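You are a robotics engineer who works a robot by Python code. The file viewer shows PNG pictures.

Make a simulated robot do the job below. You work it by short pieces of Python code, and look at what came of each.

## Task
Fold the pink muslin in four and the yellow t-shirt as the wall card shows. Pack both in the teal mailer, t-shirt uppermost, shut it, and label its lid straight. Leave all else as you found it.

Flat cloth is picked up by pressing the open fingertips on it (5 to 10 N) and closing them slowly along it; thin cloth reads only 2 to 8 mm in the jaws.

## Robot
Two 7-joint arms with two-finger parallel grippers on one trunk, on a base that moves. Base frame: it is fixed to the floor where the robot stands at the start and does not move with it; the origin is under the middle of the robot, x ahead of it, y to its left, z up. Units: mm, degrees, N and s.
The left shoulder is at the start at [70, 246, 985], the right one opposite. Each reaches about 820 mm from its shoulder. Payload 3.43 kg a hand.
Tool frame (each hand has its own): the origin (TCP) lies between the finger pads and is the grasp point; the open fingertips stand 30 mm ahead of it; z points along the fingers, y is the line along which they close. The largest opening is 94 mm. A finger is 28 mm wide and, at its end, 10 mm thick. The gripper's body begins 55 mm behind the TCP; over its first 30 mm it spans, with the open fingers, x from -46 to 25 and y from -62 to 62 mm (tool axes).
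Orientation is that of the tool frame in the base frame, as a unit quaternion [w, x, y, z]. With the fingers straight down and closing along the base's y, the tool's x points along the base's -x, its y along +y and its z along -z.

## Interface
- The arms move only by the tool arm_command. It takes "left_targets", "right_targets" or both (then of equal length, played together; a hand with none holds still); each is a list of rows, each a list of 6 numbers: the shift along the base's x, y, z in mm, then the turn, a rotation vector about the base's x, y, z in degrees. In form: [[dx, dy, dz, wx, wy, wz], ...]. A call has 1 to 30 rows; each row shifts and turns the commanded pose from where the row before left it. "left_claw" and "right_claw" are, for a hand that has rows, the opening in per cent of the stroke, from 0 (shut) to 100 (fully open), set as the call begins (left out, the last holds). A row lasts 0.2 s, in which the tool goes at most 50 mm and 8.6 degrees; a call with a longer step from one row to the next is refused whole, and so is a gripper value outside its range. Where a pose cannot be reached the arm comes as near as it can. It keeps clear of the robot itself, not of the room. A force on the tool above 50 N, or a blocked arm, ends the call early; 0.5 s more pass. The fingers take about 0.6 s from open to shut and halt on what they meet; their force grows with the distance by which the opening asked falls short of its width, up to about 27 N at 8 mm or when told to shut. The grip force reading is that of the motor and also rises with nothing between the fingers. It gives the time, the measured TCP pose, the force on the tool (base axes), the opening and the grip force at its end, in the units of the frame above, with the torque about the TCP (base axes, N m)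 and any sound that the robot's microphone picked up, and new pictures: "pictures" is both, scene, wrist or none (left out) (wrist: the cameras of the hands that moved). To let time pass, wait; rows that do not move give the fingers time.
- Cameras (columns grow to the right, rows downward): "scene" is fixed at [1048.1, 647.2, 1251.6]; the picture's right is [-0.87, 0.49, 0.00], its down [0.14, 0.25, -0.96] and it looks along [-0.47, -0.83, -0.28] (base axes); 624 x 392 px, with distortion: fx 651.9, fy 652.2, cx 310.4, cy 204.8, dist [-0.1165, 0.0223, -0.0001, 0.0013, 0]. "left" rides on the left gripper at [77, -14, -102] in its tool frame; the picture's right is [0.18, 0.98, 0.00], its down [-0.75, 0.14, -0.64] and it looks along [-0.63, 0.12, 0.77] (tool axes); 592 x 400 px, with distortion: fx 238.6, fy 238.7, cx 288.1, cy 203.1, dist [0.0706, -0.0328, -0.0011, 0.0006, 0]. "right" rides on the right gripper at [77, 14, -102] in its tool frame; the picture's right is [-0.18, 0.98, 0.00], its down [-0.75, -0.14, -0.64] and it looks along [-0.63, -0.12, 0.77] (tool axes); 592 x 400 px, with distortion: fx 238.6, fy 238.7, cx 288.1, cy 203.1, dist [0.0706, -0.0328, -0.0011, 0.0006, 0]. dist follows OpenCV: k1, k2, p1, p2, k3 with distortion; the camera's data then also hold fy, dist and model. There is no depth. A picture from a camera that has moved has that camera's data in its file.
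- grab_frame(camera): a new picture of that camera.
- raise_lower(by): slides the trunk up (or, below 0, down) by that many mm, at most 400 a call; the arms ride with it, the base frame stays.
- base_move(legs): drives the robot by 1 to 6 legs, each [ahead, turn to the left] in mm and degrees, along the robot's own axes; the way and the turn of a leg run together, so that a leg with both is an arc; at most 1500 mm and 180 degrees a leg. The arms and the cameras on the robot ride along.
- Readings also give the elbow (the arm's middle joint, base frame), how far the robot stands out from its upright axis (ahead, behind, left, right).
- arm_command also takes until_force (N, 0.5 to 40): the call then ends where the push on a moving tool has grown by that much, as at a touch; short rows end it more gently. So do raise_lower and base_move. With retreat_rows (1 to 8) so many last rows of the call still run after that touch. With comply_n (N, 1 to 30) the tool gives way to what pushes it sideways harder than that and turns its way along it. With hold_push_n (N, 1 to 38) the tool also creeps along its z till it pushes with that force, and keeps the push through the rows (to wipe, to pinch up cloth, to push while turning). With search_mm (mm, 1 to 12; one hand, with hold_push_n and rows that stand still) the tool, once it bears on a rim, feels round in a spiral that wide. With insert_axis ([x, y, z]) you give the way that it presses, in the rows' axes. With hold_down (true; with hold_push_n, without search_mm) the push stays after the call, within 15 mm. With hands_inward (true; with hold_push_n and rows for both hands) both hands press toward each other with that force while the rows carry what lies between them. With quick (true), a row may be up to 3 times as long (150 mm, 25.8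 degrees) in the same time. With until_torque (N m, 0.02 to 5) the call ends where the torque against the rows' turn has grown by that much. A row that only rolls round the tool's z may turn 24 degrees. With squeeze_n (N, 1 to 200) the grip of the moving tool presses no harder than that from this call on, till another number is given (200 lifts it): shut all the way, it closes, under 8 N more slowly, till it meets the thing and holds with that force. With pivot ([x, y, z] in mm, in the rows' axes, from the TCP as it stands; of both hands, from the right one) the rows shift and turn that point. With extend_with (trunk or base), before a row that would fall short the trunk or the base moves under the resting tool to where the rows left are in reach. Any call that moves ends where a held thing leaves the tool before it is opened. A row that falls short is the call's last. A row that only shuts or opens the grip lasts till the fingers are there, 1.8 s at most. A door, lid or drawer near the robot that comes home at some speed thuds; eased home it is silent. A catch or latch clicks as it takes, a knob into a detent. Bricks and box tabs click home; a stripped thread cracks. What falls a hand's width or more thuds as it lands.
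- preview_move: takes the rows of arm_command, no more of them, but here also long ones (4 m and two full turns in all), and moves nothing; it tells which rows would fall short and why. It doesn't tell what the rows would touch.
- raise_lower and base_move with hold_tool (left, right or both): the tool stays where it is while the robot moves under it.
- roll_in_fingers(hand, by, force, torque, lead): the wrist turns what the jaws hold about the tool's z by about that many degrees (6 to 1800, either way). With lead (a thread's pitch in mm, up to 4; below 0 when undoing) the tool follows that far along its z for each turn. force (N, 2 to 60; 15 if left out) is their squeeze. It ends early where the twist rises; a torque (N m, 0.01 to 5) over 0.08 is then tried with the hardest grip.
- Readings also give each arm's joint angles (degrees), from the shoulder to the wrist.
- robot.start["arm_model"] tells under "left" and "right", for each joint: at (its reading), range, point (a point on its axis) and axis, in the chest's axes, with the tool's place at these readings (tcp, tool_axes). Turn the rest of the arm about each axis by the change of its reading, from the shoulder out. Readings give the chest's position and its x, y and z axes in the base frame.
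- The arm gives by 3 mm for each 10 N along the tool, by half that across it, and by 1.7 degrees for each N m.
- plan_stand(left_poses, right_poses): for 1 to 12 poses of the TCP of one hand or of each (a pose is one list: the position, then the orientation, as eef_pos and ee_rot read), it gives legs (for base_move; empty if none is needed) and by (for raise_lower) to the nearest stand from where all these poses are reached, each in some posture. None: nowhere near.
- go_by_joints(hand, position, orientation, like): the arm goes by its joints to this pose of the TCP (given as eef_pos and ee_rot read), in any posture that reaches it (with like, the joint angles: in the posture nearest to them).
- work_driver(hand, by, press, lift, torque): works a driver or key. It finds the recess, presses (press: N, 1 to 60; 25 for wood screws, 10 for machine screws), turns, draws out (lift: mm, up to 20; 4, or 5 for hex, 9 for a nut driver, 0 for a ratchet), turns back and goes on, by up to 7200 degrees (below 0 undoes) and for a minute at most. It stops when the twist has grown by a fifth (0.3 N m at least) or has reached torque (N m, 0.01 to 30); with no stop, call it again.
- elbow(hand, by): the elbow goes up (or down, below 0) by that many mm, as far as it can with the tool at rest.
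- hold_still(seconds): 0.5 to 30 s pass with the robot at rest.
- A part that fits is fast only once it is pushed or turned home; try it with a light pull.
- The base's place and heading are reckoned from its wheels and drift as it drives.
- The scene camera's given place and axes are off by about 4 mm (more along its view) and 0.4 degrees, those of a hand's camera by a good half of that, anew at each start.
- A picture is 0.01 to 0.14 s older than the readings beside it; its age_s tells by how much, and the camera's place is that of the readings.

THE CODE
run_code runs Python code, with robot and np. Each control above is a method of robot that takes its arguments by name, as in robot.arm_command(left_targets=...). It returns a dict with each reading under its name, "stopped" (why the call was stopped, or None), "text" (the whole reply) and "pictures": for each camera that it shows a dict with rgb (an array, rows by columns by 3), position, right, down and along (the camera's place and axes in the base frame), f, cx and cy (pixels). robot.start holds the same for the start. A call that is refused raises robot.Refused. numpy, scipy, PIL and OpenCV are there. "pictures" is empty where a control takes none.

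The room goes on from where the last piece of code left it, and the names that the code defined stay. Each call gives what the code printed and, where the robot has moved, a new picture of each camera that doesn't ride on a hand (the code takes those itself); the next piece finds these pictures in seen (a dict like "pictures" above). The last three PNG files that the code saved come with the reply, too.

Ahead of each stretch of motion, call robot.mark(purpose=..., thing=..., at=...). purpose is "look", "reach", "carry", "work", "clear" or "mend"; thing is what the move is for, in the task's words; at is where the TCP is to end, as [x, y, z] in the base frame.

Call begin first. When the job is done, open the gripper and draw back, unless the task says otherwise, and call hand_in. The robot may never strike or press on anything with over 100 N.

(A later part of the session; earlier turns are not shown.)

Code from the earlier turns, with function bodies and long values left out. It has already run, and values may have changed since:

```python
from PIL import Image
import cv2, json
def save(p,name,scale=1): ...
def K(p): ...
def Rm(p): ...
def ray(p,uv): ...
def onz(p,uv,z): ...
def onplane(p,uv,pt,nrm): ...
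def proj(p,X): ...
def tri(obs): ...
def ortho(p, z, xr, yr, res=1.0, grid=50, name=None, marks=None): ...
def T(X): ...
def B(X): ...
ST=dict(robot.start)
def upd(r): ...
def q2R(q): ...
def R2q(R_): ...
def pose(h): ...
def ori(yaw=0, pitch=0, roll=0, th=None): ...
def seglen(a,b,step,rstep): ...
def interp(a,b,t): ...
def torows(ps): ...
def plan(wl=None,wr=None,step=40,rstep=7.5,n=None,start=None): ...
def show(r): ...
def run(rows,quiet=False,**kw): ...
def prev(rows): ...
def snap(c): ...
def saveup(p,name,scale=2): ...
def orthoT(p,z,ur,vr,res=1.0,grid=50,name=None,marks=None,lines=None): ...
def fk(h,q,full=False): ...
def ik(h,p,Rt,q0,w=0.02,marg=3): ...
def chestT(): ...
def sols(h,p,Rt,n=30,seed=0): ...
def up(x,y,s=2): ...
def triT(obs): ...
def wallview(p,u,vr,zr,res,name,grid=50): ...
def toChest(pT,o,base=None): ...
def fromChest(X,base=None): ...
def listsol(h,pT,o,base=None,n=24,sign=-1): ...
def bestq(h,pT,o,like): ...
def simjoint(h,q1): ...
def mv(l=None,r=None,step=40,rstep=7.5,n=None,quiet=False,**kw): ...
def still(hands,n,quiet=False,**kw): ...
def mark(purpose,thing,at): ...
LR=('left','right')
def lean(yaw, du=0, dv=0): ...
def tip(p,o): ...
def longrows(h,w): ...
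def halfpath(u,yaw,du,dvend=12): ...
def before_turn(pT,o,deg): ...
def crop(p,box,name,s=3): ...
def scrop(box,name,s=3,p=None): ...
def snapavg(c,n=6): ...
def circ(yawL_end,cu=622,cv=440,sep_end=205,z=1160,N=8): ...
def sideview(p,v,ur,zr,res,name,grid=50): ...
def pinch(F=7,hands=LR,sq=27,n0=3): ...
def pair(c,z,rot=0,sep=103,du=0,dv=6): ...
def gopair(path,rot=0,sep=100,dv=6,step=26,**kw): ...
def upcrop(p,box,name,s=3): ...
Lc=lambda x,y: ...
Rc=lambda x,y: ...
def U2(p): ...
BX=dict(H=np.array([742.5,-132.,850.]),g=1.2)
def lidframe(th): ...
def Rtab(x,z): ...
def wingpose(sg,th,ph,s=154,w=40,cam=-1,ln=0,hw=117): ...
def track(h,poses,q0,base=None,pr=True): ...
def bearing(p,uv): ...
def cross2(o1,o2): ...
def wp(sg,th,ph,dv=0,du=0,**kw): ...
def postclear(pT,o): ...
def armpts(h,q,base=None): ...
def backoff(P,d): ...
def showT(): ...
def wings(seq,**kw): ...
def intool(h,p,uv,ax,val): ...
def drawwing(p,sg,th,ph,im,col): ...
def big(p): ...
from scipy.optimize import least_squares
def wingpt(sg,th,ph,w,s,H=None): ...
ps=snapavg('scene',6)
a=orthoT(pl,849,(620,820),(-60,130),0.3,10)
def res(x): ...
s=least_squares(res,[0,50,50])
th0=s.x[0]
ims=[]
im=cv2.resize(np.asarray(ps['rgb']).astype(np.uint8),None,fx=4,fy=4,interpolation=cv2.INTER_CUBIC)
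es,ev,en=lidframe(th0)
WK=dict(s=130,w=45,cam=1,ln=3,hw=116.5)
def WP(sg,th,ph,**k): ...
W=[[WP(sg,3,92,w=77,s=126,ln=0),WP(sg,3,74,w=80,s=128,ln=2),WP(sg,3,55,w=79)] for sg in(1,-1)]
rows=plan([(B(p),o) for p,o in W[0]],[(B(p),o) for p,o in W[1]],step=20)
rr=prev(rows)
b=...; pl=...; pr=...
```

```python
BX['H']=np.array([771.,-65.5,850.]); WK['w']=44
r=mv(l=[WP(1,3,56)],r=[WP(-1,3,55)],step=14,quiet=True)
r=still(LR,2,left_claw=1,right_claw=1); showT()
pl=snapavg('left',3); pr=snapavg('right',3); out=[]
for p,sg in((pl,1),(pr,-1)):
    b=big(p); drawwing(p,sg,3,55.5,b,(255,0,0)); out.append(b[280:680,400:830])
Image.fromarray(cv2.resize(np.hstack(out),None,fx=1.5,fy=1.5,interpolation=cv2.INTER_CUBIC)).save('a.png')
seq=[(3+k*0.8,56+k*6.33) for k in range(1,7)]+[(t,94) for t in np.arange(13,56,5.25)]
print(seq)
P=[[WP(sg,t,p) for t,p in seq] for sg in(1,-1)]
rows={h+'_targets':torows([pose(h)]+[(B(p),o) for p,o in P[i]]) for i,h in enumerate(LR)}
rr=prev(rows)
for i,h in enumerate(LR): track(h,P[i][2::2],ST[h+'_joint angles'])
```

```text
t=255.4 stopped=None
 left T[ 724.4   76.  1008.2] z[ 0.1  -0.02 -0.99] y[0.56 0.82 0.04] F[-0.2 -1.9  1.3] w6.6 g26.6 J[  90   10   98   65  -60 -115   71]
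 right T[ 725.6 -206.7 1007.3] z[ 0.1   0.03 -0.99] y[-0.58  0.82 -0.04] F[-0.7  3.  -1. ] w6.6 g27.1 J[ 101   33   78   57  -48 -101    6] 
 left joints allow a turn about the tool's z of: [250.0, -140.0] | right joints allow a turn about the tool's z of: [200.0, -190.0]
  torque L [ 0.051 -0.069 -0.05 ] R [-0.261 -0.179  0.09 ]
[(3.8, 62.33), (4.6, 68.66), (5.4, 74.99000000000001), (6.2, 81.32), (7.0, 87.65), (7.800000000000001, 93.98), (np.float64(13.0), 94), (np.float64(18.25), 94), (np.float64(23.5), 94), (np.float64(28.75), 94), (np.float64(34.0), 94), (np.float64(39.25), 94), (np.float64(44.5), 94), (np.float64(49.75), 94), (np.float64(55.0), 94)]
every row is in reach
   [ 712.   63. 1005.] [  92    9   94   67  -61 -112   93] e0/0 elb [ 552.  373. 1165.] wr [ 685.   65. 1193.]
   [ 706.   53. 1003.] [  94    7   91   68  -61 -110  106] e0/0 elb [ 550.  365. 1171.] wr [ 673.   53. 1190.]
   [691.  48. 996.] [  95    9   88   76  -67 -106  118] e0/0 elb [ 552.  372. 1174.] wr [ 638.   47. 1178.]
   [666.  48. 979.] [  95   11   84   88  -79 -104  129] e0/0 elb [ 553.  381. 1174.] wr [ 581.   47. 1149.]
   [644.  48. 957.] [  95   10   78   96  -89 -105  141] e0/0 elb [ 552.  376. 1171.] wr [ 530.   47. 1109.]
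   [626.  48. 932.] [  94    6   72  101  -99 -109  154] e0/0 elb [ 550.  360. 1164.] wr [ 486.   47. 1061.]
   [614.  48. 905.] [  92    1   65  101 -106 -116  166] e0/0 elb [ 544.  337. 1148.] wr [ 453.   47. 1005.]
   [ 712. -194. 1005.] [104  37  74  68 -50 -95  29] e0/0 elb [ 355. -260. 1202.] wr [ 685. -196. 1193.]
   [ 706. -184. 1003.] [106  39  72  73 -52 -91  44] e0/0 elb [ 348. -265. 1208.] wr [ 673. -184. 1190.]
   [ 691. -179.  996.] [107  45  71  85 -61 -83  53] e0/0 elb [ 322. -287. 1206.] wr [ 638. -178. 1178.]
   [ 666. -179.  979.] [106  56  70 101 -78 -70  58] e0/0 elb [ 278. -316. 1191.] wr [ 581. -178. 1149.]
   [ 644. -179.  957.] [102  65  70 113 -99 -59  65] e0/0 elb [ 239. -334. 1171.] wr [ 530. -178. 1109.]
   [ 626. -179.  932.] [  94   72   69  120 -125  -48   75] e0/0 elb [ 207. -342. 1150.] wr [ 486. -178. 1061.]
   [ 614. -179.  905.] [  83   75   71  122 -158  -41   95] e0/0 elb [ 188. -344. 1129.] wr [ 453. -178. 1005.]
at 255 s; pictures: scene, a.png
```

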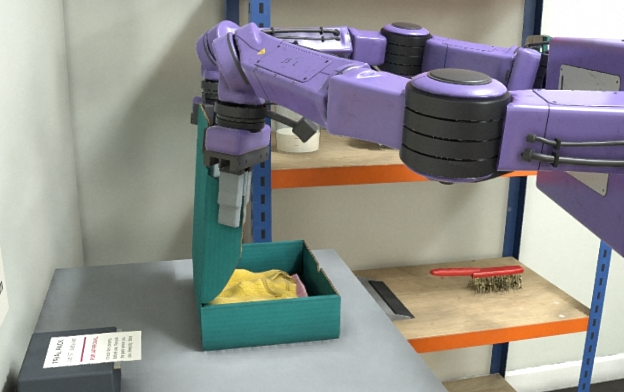

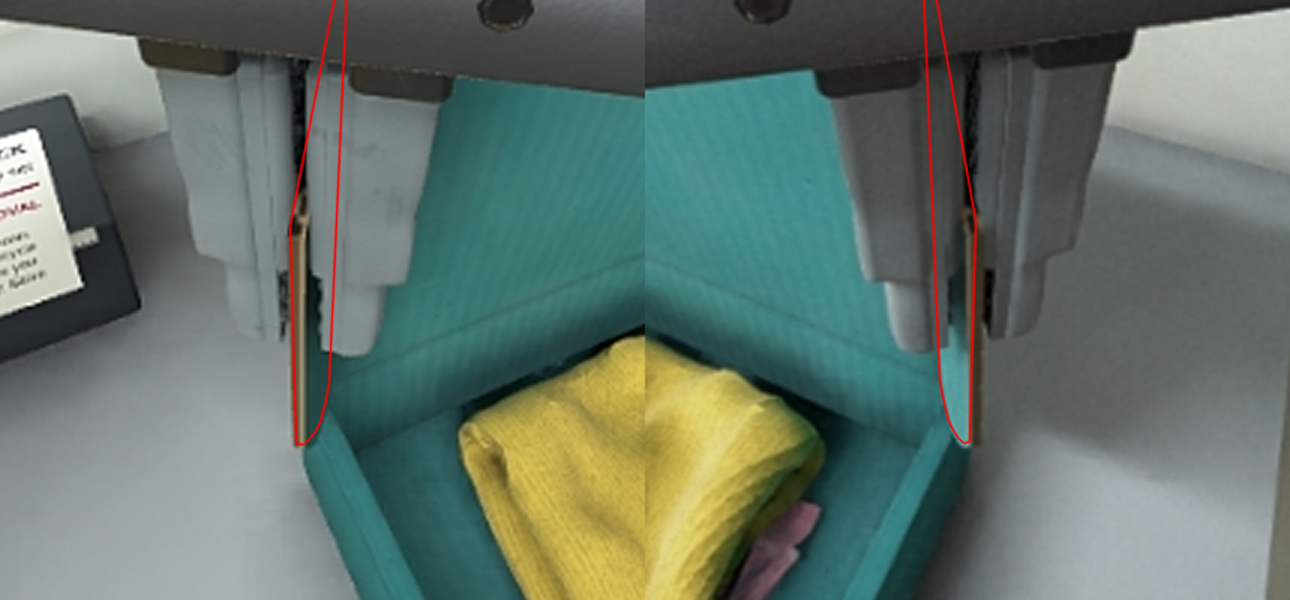

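```python
mark('work','teal mailer: wings in, lid down',P[0][-1][0])
r=run(rows); showT()
pl=snapavg('left',4); pr=snapavg('right',4); ps=snapavg('scene',4)
saveup(pl,'l.png'); saveup(pr,'r.png'); scrop((180,170,400,360),'s.png',5,ps)
```

```text
t=259.0 stopped=None
 left T[614.1  48.2 905.2] z[ 0.85 -0.   -0.53] y[-0.03  1.   -0.06] F[-0.4 -0.5  3.5] w6.6 g27.1 J[  94    1   63  101 -105 -114  166]
 right T[ 613.9 -179.7  905.4] z[ 0.85 -0.   -0.52] y[0.04 1.   0.07] F[-2.4 -0.6 -3.2] w6.6 g27.0 J[  85   75   68  122 -161  -40   97] 
 left joints allow a turn about the tool's z of: [340.0, -50.0] | right joints allow a turn about the tool's z of: [80.0, -280.0]
  torque L [ 0.067  0.311 -0.21 ] R [-0.101 -1.132  0.33 ]
at 259 s; pictures: scene, l.png, r.png, s.png
```

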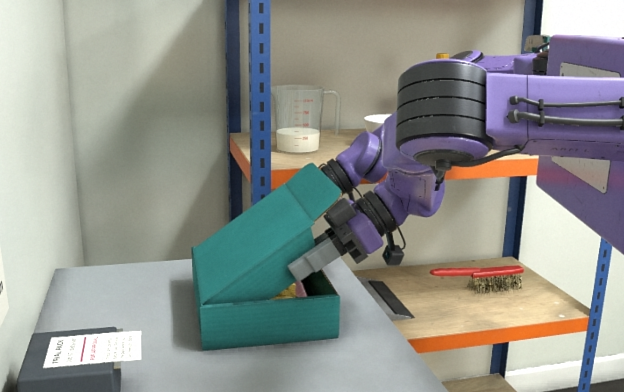

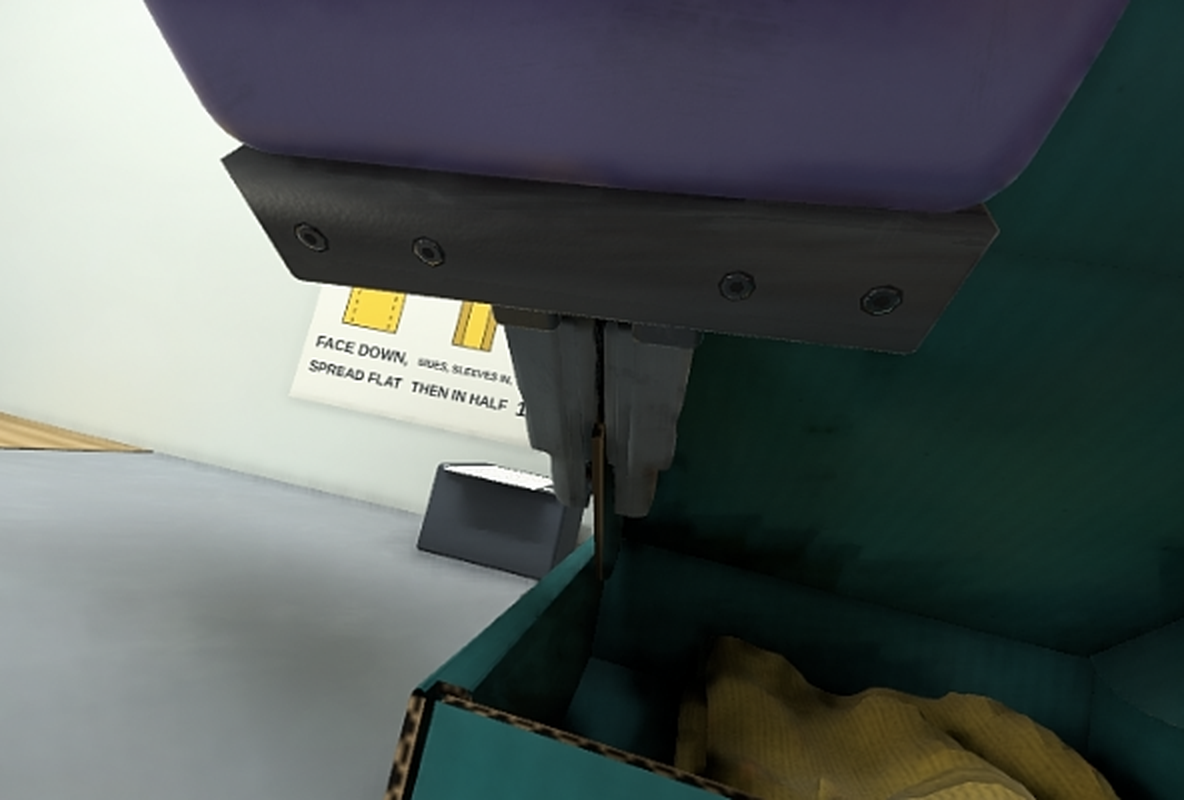

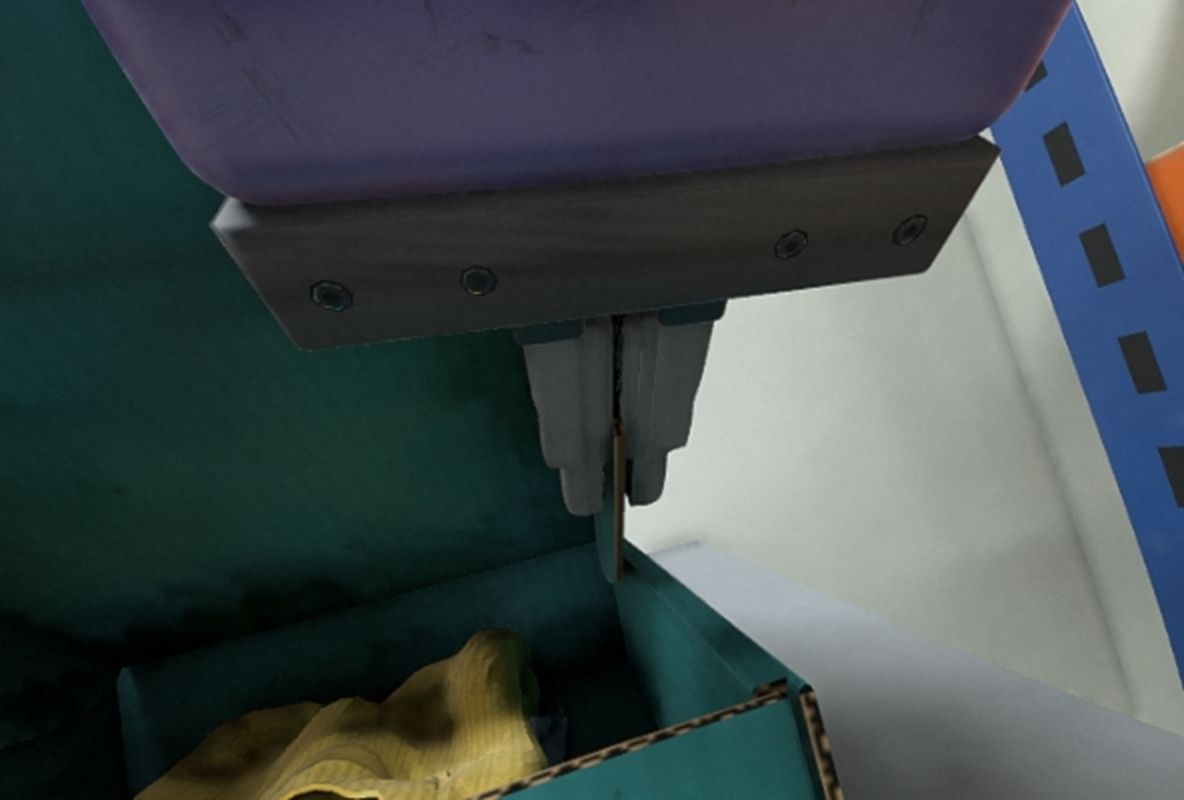

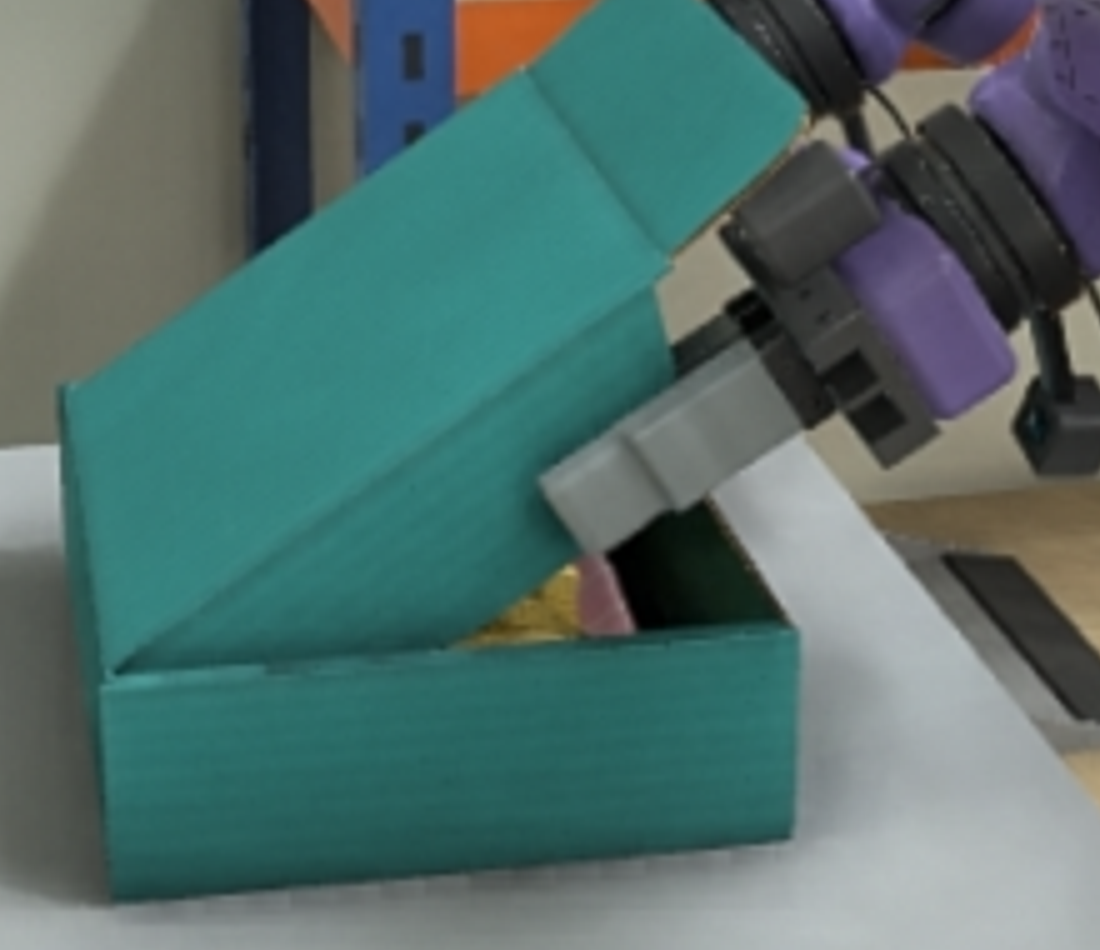

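```python
mark('clear','teal mailer: side wings',T(pose('left')[0]))
r=still(LR,2,left_claw=24,right_claw=24); showT()
ps2=snapavg('scene',4); pl=snapavg('left',3)
_,a=scrop((180,150,380,360),None,3,ps); _,b=scrop((180,150,380,360),None,3,ps2)
Image.fromarray(np.hstack([np.asarray(a),np.asarray(b)])).save('s.png'); saveup(pl,'l.png')
```

```text
t=259.8 stopped=None
 left T[613.9  48.3 904.6] z[ 0.85 -0.01 -0.52] y[-0.03  1.   -0.06] F[-1.3  1.   0.7] w22.6 g0.1 J[  94    0   63  101 -106 -114  167]
 right T[ 614.  -179.9  904.4] z[ 0.85  0.   -0.53] y[0.04 1.   0.07] F[-2.1 -1.7 -3.5] w22.6 g0.1 J[  85   75   68  122 -160  -40   97] 
 left joints allow a turn about the tool's z of: [340.0, -50.0] | right joints allow a turn about the tool's z of: [80.0, -280.0]
  torque L [-0.159 -0.025 -0.12 ] R [ 0.056 -0.556  0.29 ]
at 260 s; pictures: scene, s.png, l.png
```

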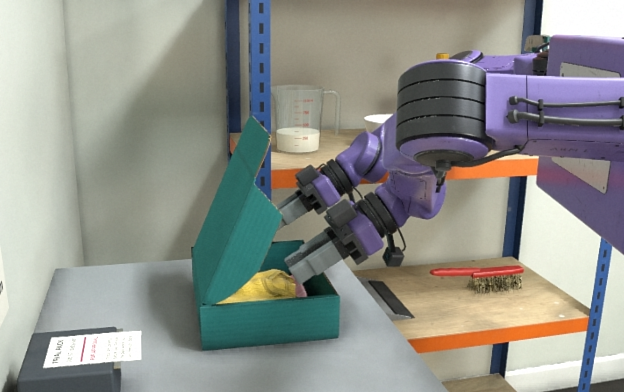

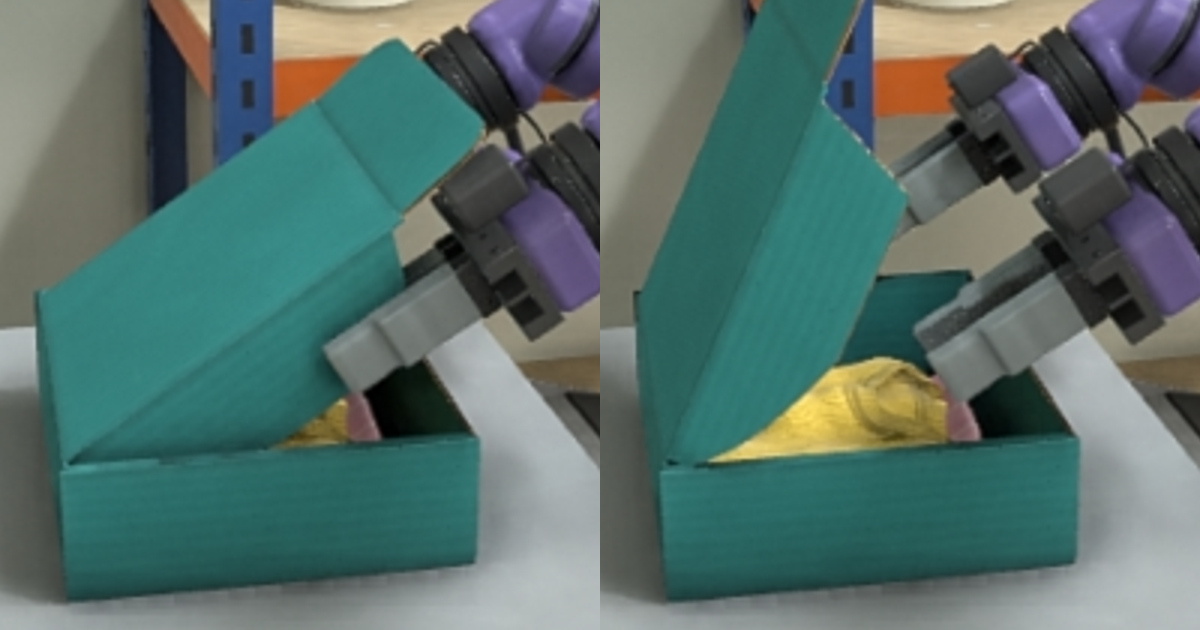

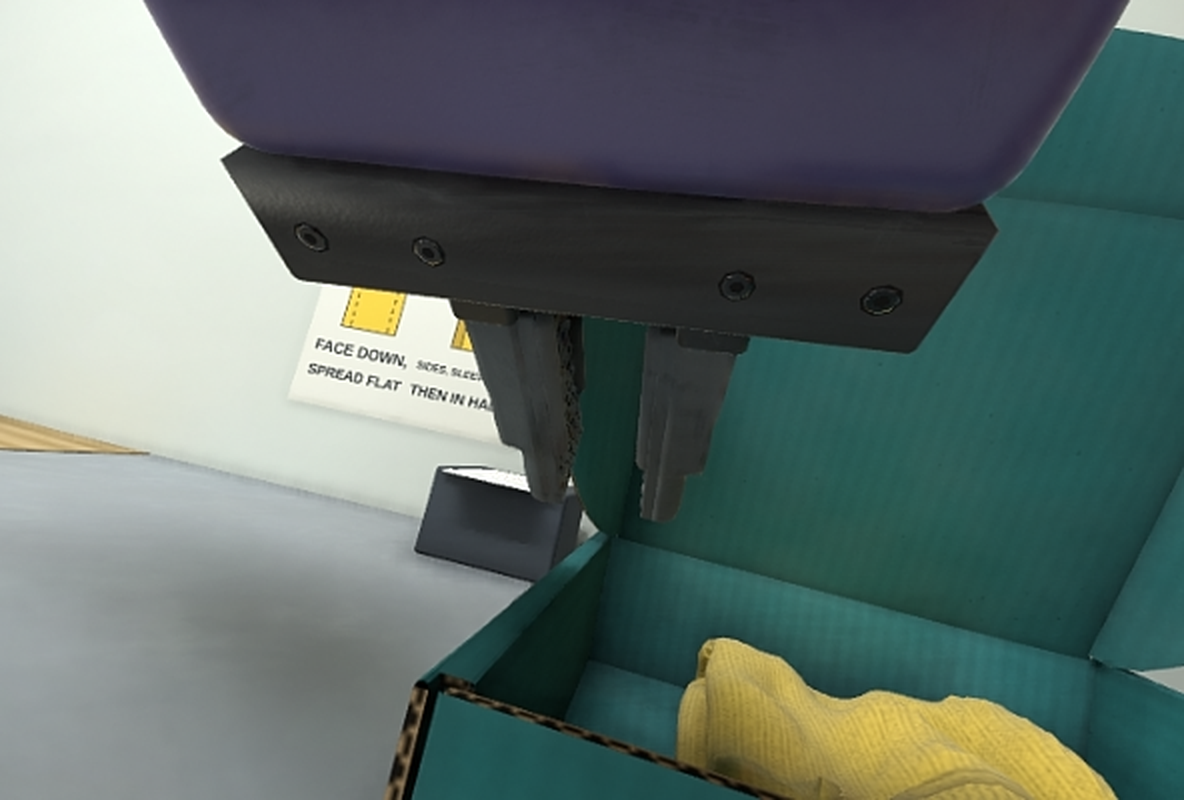

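```python
pl=snapavg('left',6); pr=snapavg('right',6); ps=snapavg('scene',6)
saveup(pr,'r.png'); scrop((180,100,380,360),'s.png',4,ps)
a=orthoT(pl,849,(540,800),(-200,80),0.45,20); b=orthoT(pr,849,(540,800),(-210,70),0.45,20)
Image.fromarray(np.hstack([a,b])).save('a.png')
```

```text
at 260 s; pictures: r.png, s.png, a.png
```

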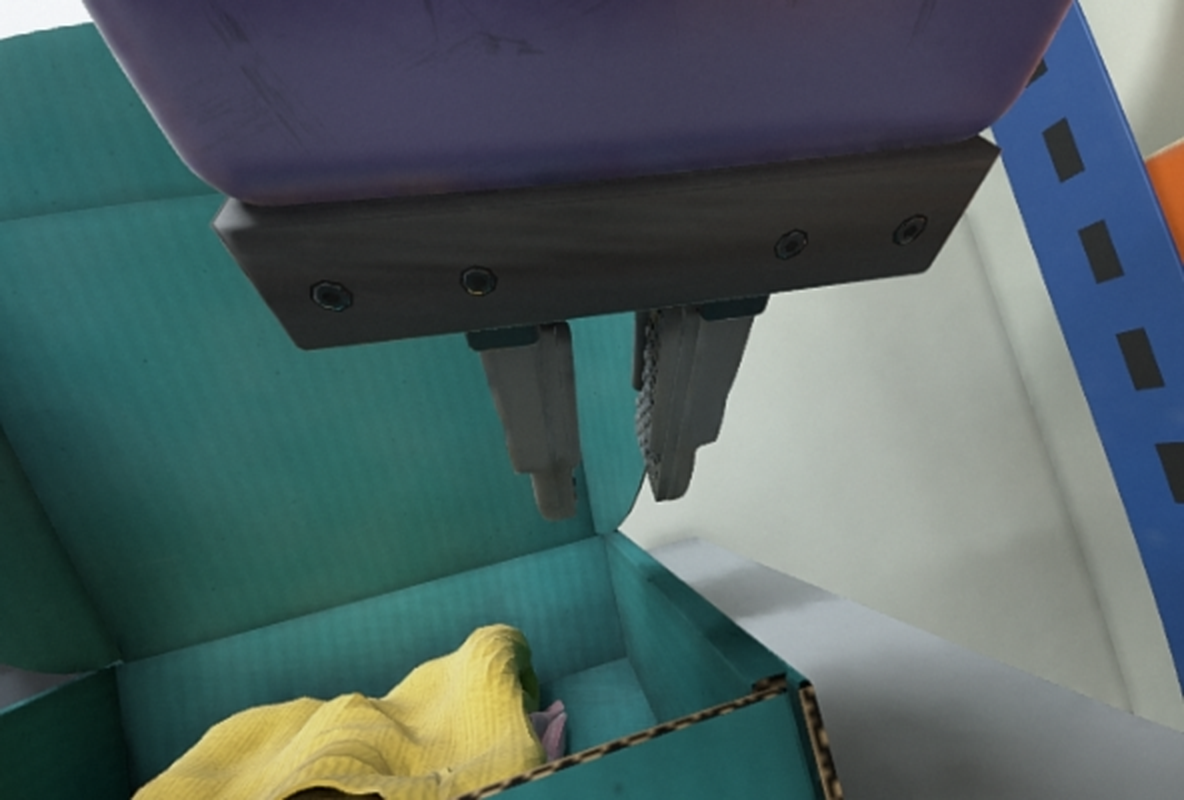

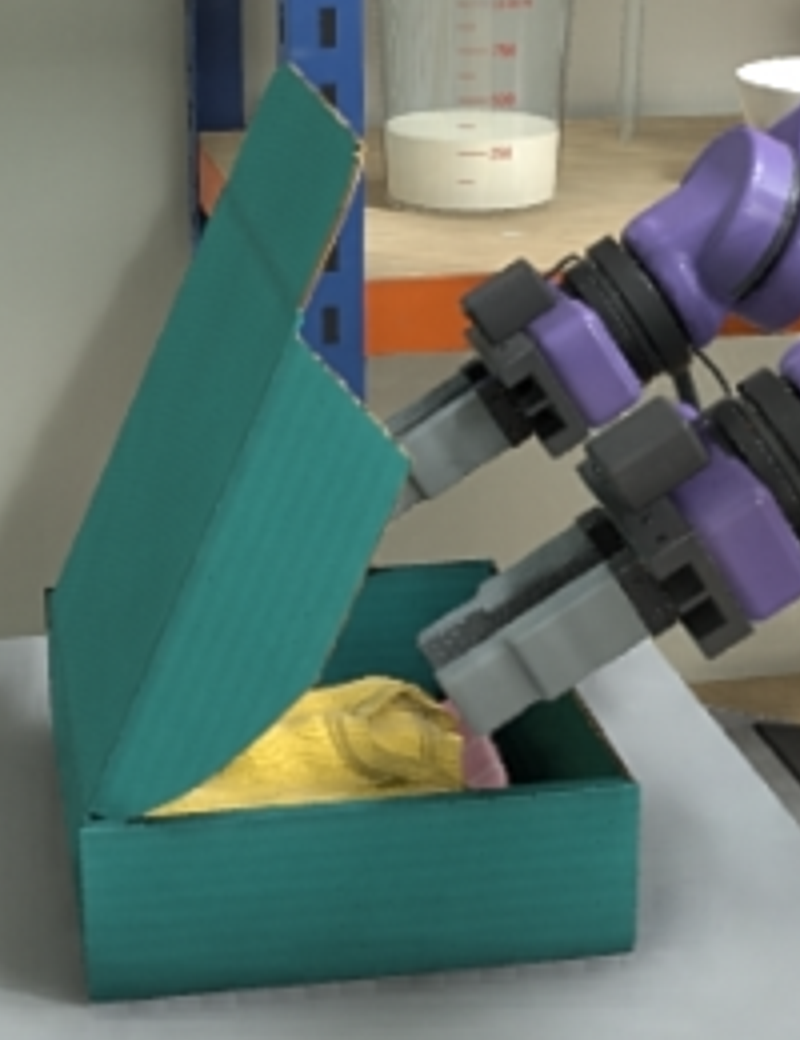

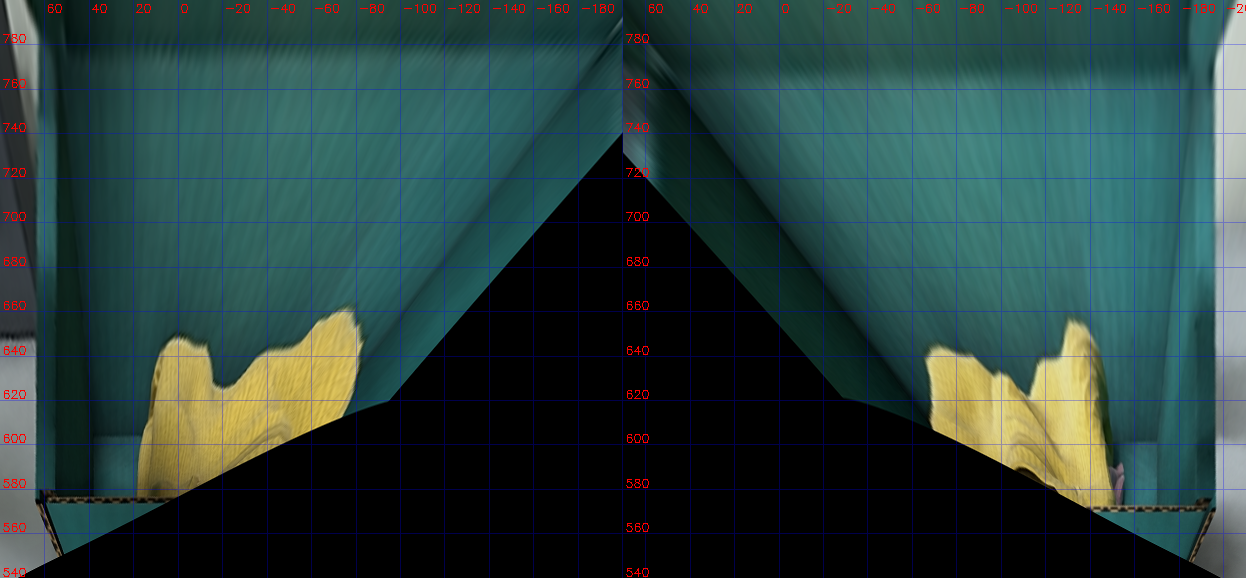

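```python
BX['H']=np.array([774.,-66.,850.])
S=lambda x,y:(180+x/4-0.5,100+y/4-0.5)
def sres(x):
    off=x[:3]; th,ph=x[3:5]; es,ev,en=lidframe(th); H=BX['H']+off
    pts=[(H+[1,129,-70],S(89,1000)),(H+[-203,129,-70],S(632,951)),(H+[-203,129,-1],S(639,784)),(H+[-202,-129,-1],S(493,562)),
         (wingpt(1,th,ph,58,168.5,H),S(410,463)),(wingpt(1,th,ph,0,191,H),S(299,335)),(wingpt(1,th,ph,58,85,H),S(316,682)),(H+109*ev+197.5*es,S(303,310))]
    return np.r_[np.concatenate([proj(ps,B(X)[None])[0]-uv for X,uv in pts]),0.05*off]
s=least_squares(sres,[0,0,0,25,70]); print(s.x.round(1),s.fun.round(1))
th0,ph0=s.x[3:5]; out=[]
for p,sg in((pl,1),(pr,-1)):
    b=big(p)
    for sg2 in(1,-1):
        drawwing(p,sg2,th0,ph0,b,(255,0,0))
    es,ev,en=lidframe(th0); X=np.array([BX['H']+a*ev+197.5*es for a in np.linspace(-109,109,12)]); uv=(np.array([591,399])-proj(p,B(X)))*2+.5
    cv2.polylines(b,[uv.round().astype(np.int32)],False,(255,255,0),1,cv2.LINE_AA); out.append(b[150:750])
Image.fromarray(np.vstack(out)).save('a.png')
```

```text
[ 9.7 -1.4  4.6 25.2 56.5] [ 1.3  1.7  1.3 -1.1  0.2 -1.2 -2.2 -1.9  0.7  1.2 -0.7 -0.2 -0.3  0.4
 -0.7  0.5  0.5 -0.1  0.2]
at 260 s; pictures: a.png
```

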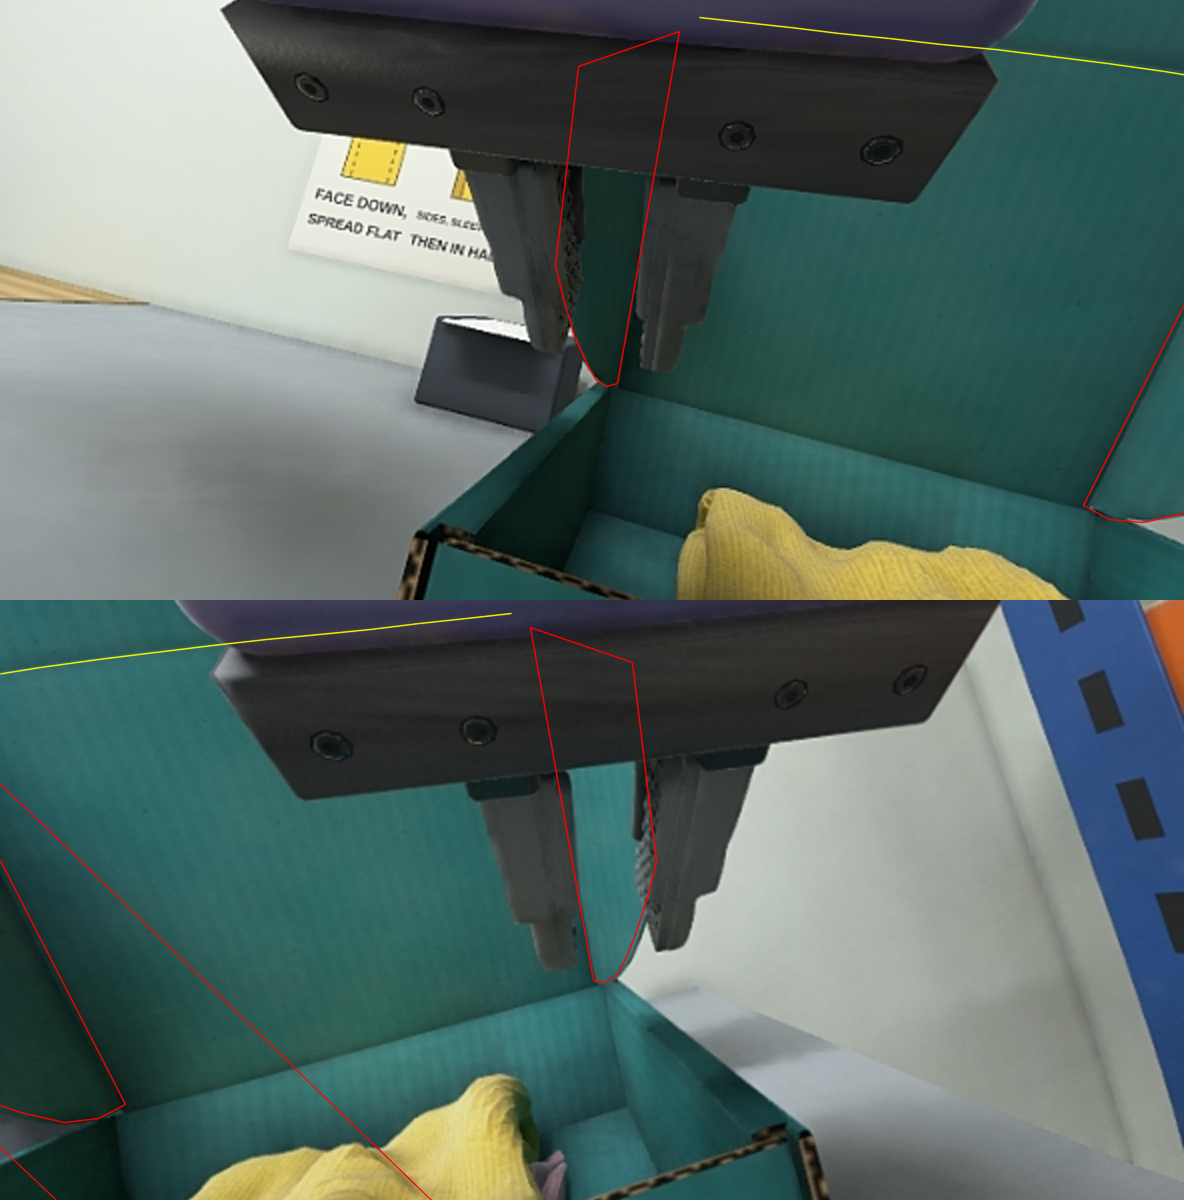

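```python
mark('mend','teal mailer: lid sprang back, pinch the wings again',WP(1,25,56.5)[0])
W=[[WP(sg,25,76,w=97,s=108,ln=19),WP(sg,25,56.5,w=80,s=128,ln=5),WP(sg,25,56.5,w=62,s=130),WP(sg,25,56.5)] for sg in(1,-1)]
print([round(postclear(*p)) for p in W[1]])
rows=plan([(B(p),o) for p,o in W[0]],[(B(p),o) for p,o in W[1]],step=18); rr=prev(rows)
if 'every row' in rr['text']:
    r=run(rows,left_claw=32,right_claw=32)
    pl=snapavg('left',3); pr=snapavg('right',3); out=[]
    for p,sg in((pl,1),(pr,-1)):
        b=big(p); drawwing(p,sg,25,56.5,b,(255,0,0)); out.append(b[280:680,400:830])
    Image.fromarray(cv2.resize(np.hstack(out),None,fx=1.5,fy=1.5,interpolation=cv2.INTER_CUBIC)).save('a.png')
```

```text
[92, 69, 81, 80]
every row is in reach
t=262.7 stopped=None
 left T[672.   75.6 978.4] z[ 0.46 -0.02 -0.89] y[0.5  0.84 0.24] F[-0.6  0.2  1.2] w29.6 g0.0 J[102  16  77  94 -79 -95  90]
 right T[ 671.8 -207.8  979.5] z[ 0.46  0.03 -0.89] y[-0.51  0.83 -0.23] F[-1.2 -0.6 -1.9] w30.6 g0.1 J[112  57  61  97 -73 -62  10] 
 left joints allow a turn about the tool's z of: [260.0, -80.0] | right joints allow a turn about the tool's z of: [260.0, -180.0]
at 263 s; pictures: scene, a.png
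```

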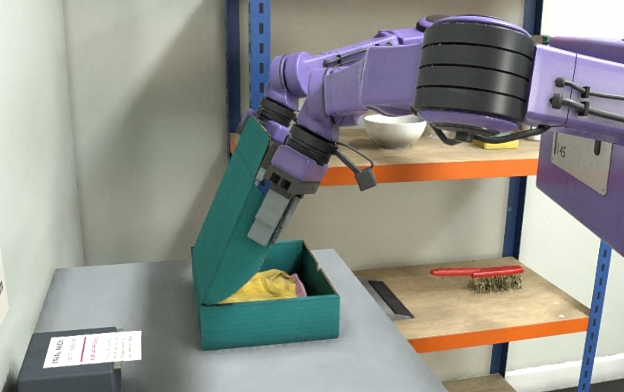

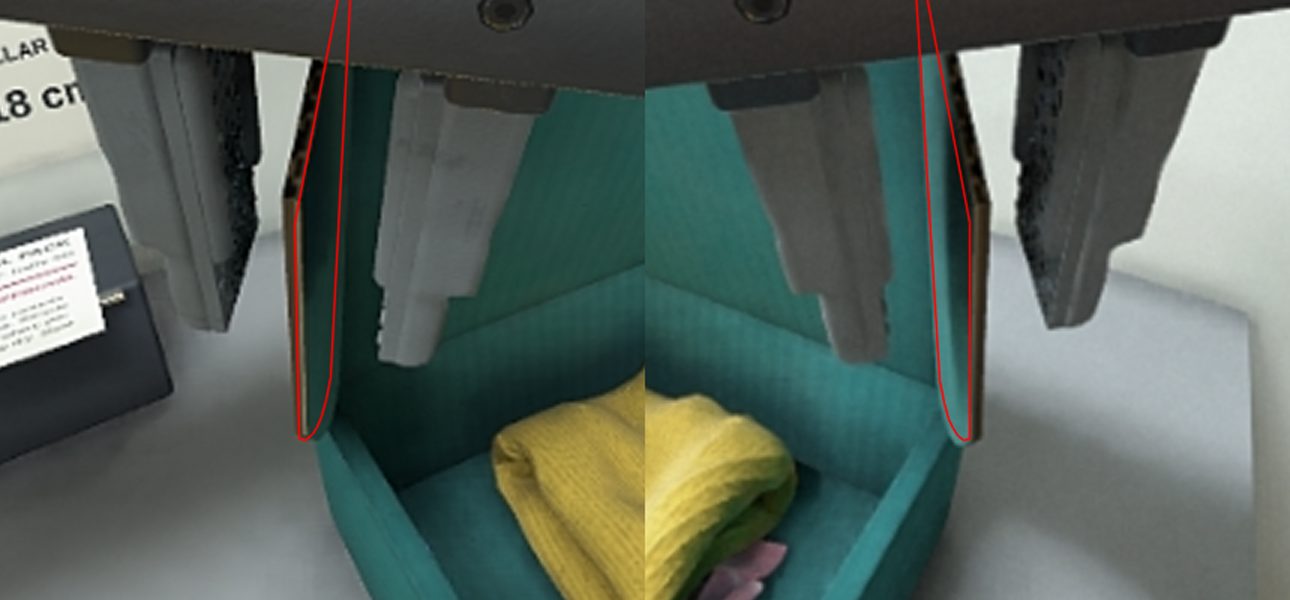

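```python
r=still(LR,2,left_claw=1,right_claw=1,quiet=True)
seq=[(23.5,63),(22,69.5),(21,76),(21,82.5),(21.5,89),(24,94)]+[(t,94) for t in (30,36,42,48,54)]
P=[[WP(sg,t,p) for t,p in seq] for sg in(1,-1)]
mark('work','teal mailer: wings in, lid down',P[0][-1][0])
rows={h+'_targets':torows([pose(h)]+[(B(p),o) for p,o in P[i]]) for i,h in enumerate(LR)}
rr=prev(rows)
if 'every row' in rr['text']:
    r=run(rows); showT()
    pl=snapavg('left',4); pr=snapavg('right',4); ps=snapavg('scene',4)
    saveup(pl,'l.png'); saveup(pr,'r.png'); scrop((180,150,400,360),'s.png',4,ps)
```

```text
every row is in reach
t=266.3 stopped=None
 left T[617.5  48.2 907. ] z[ 0.83  0.01 -0.55] y[-0.05  1.   -0.06] F[-0.6  4.5 -0.1] w6.6 g27.5 J[ 104   -5   56  101  -99 -103  167]
 right T[ 617.9 -179.   908.2] z[ 0.84 -0.01 -0.54] y[0.05 1.   0.06] F[-2.  -5.4 -1.6] w6.6 g27.4 J[  97   73   58  122 -157  -41   98] 
 left joints allow a turn about the tool's z of: [340.0, -50.0] | right joints allow a turn about the tool's z of: [80.0, -280.0]
  torque L [-0.237  0.39  -0.13 ] R [ 0.242 -0.805  0.41 ]
at 266 s; pictures: scene, l.png, r.png, s.png
```

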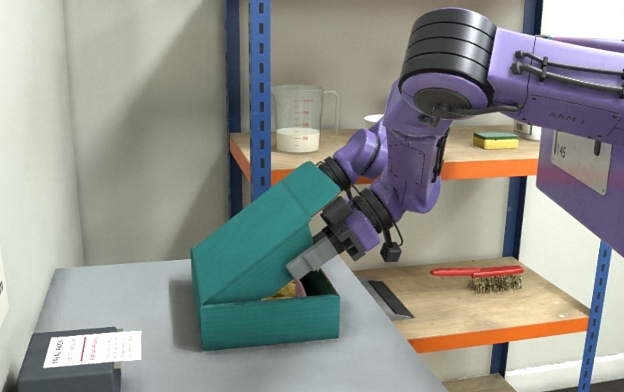

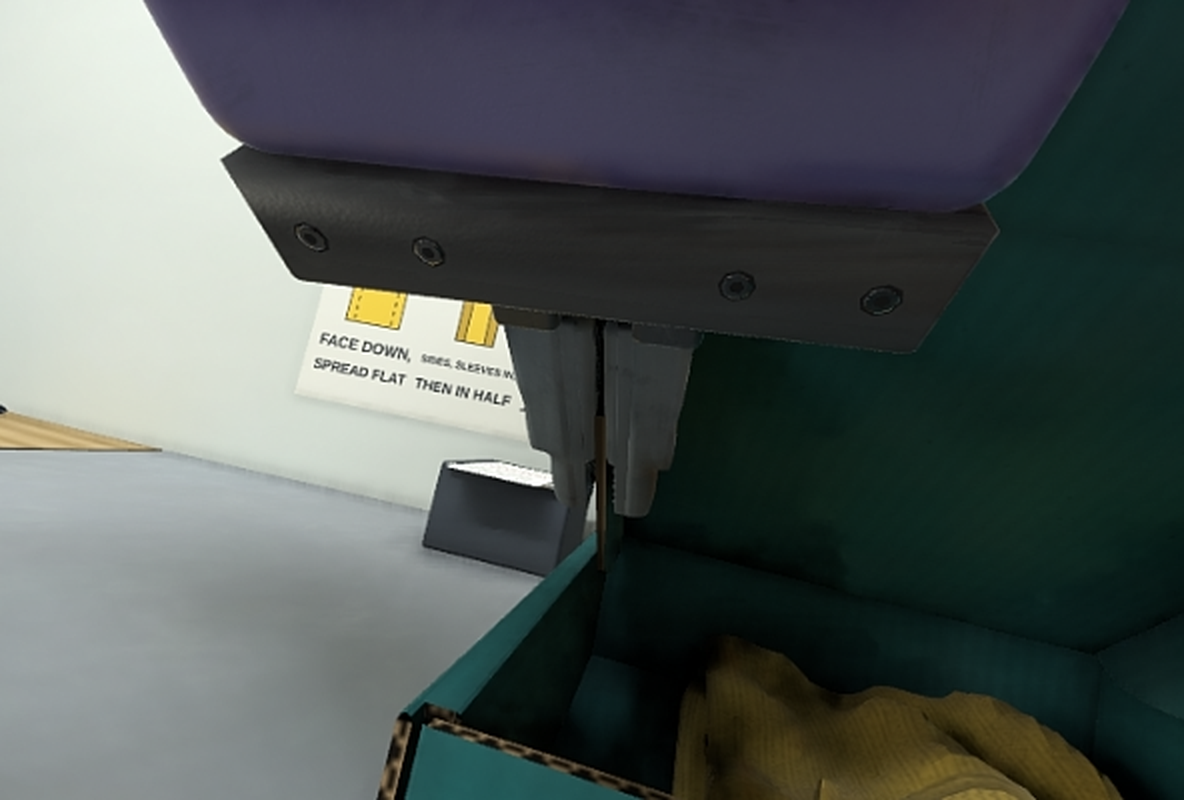

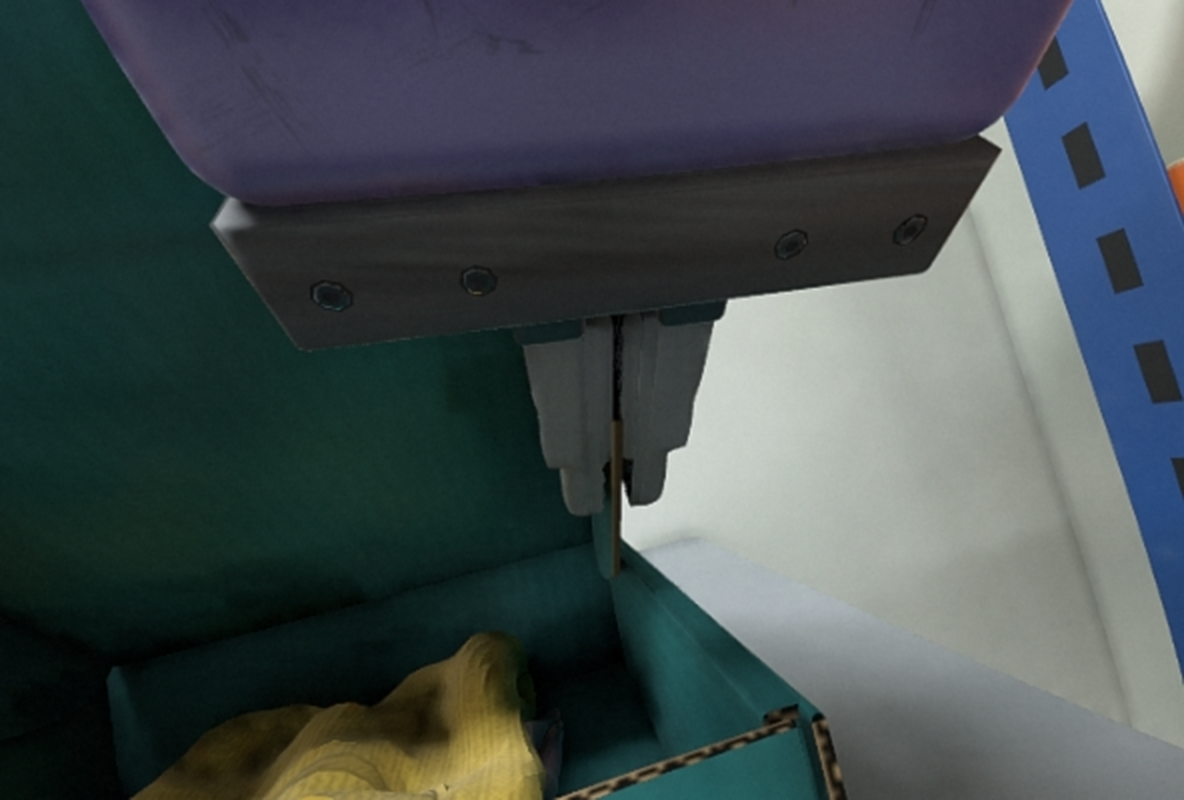

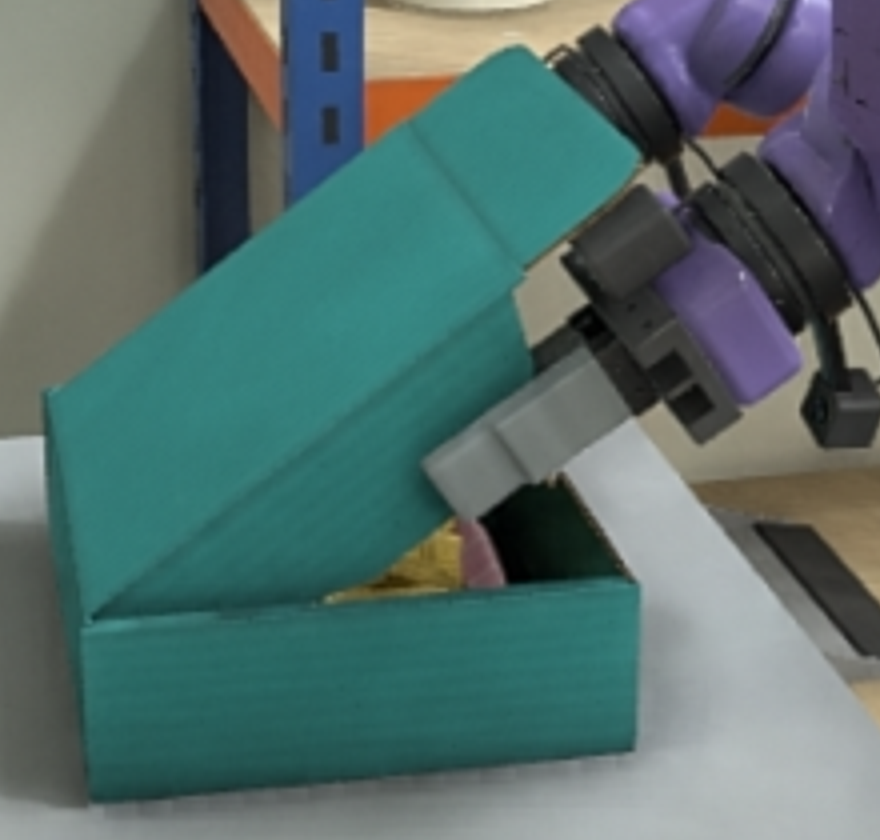

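```python
mark('clear','teal mailer: left wing',T(pose('left')[0]))
r=still(['left'],2,left_claw=28); showT()
pl=snapavg('left',4); ps=snapavg('scene',4)
saveup(pl,'l.png'); scrop((180,150,400,360),'s.png',4,ps)
```

```text
t=267.2 stopped=None
 left T[617.4  47.4 907.6] z[ 0.84  0.01 -0.55] y[-0.05  1.   -0.06] F[-0.6  1.2  0.5] w26.5 g0.2 J[ 104   -5   56  100  -99 -104  168]
 right T[ 617.3 -178.2  907.9] z[ 0.84 -0.01 -0.54] y[0.04 1.   0.05] F[-2.2 -2.6 -0.7] w6.6 g26.9 J[  97   73   58  122 -158  -41   98] 
 left joints allow a turn about the tool's z of: [340.0, -50.0]
  torque L [-0.15  -0.022 -0.14 ] R [ 0.093 -0.722  0.43 ]
at 267 s; pictures: scene, l.png, s.png
```

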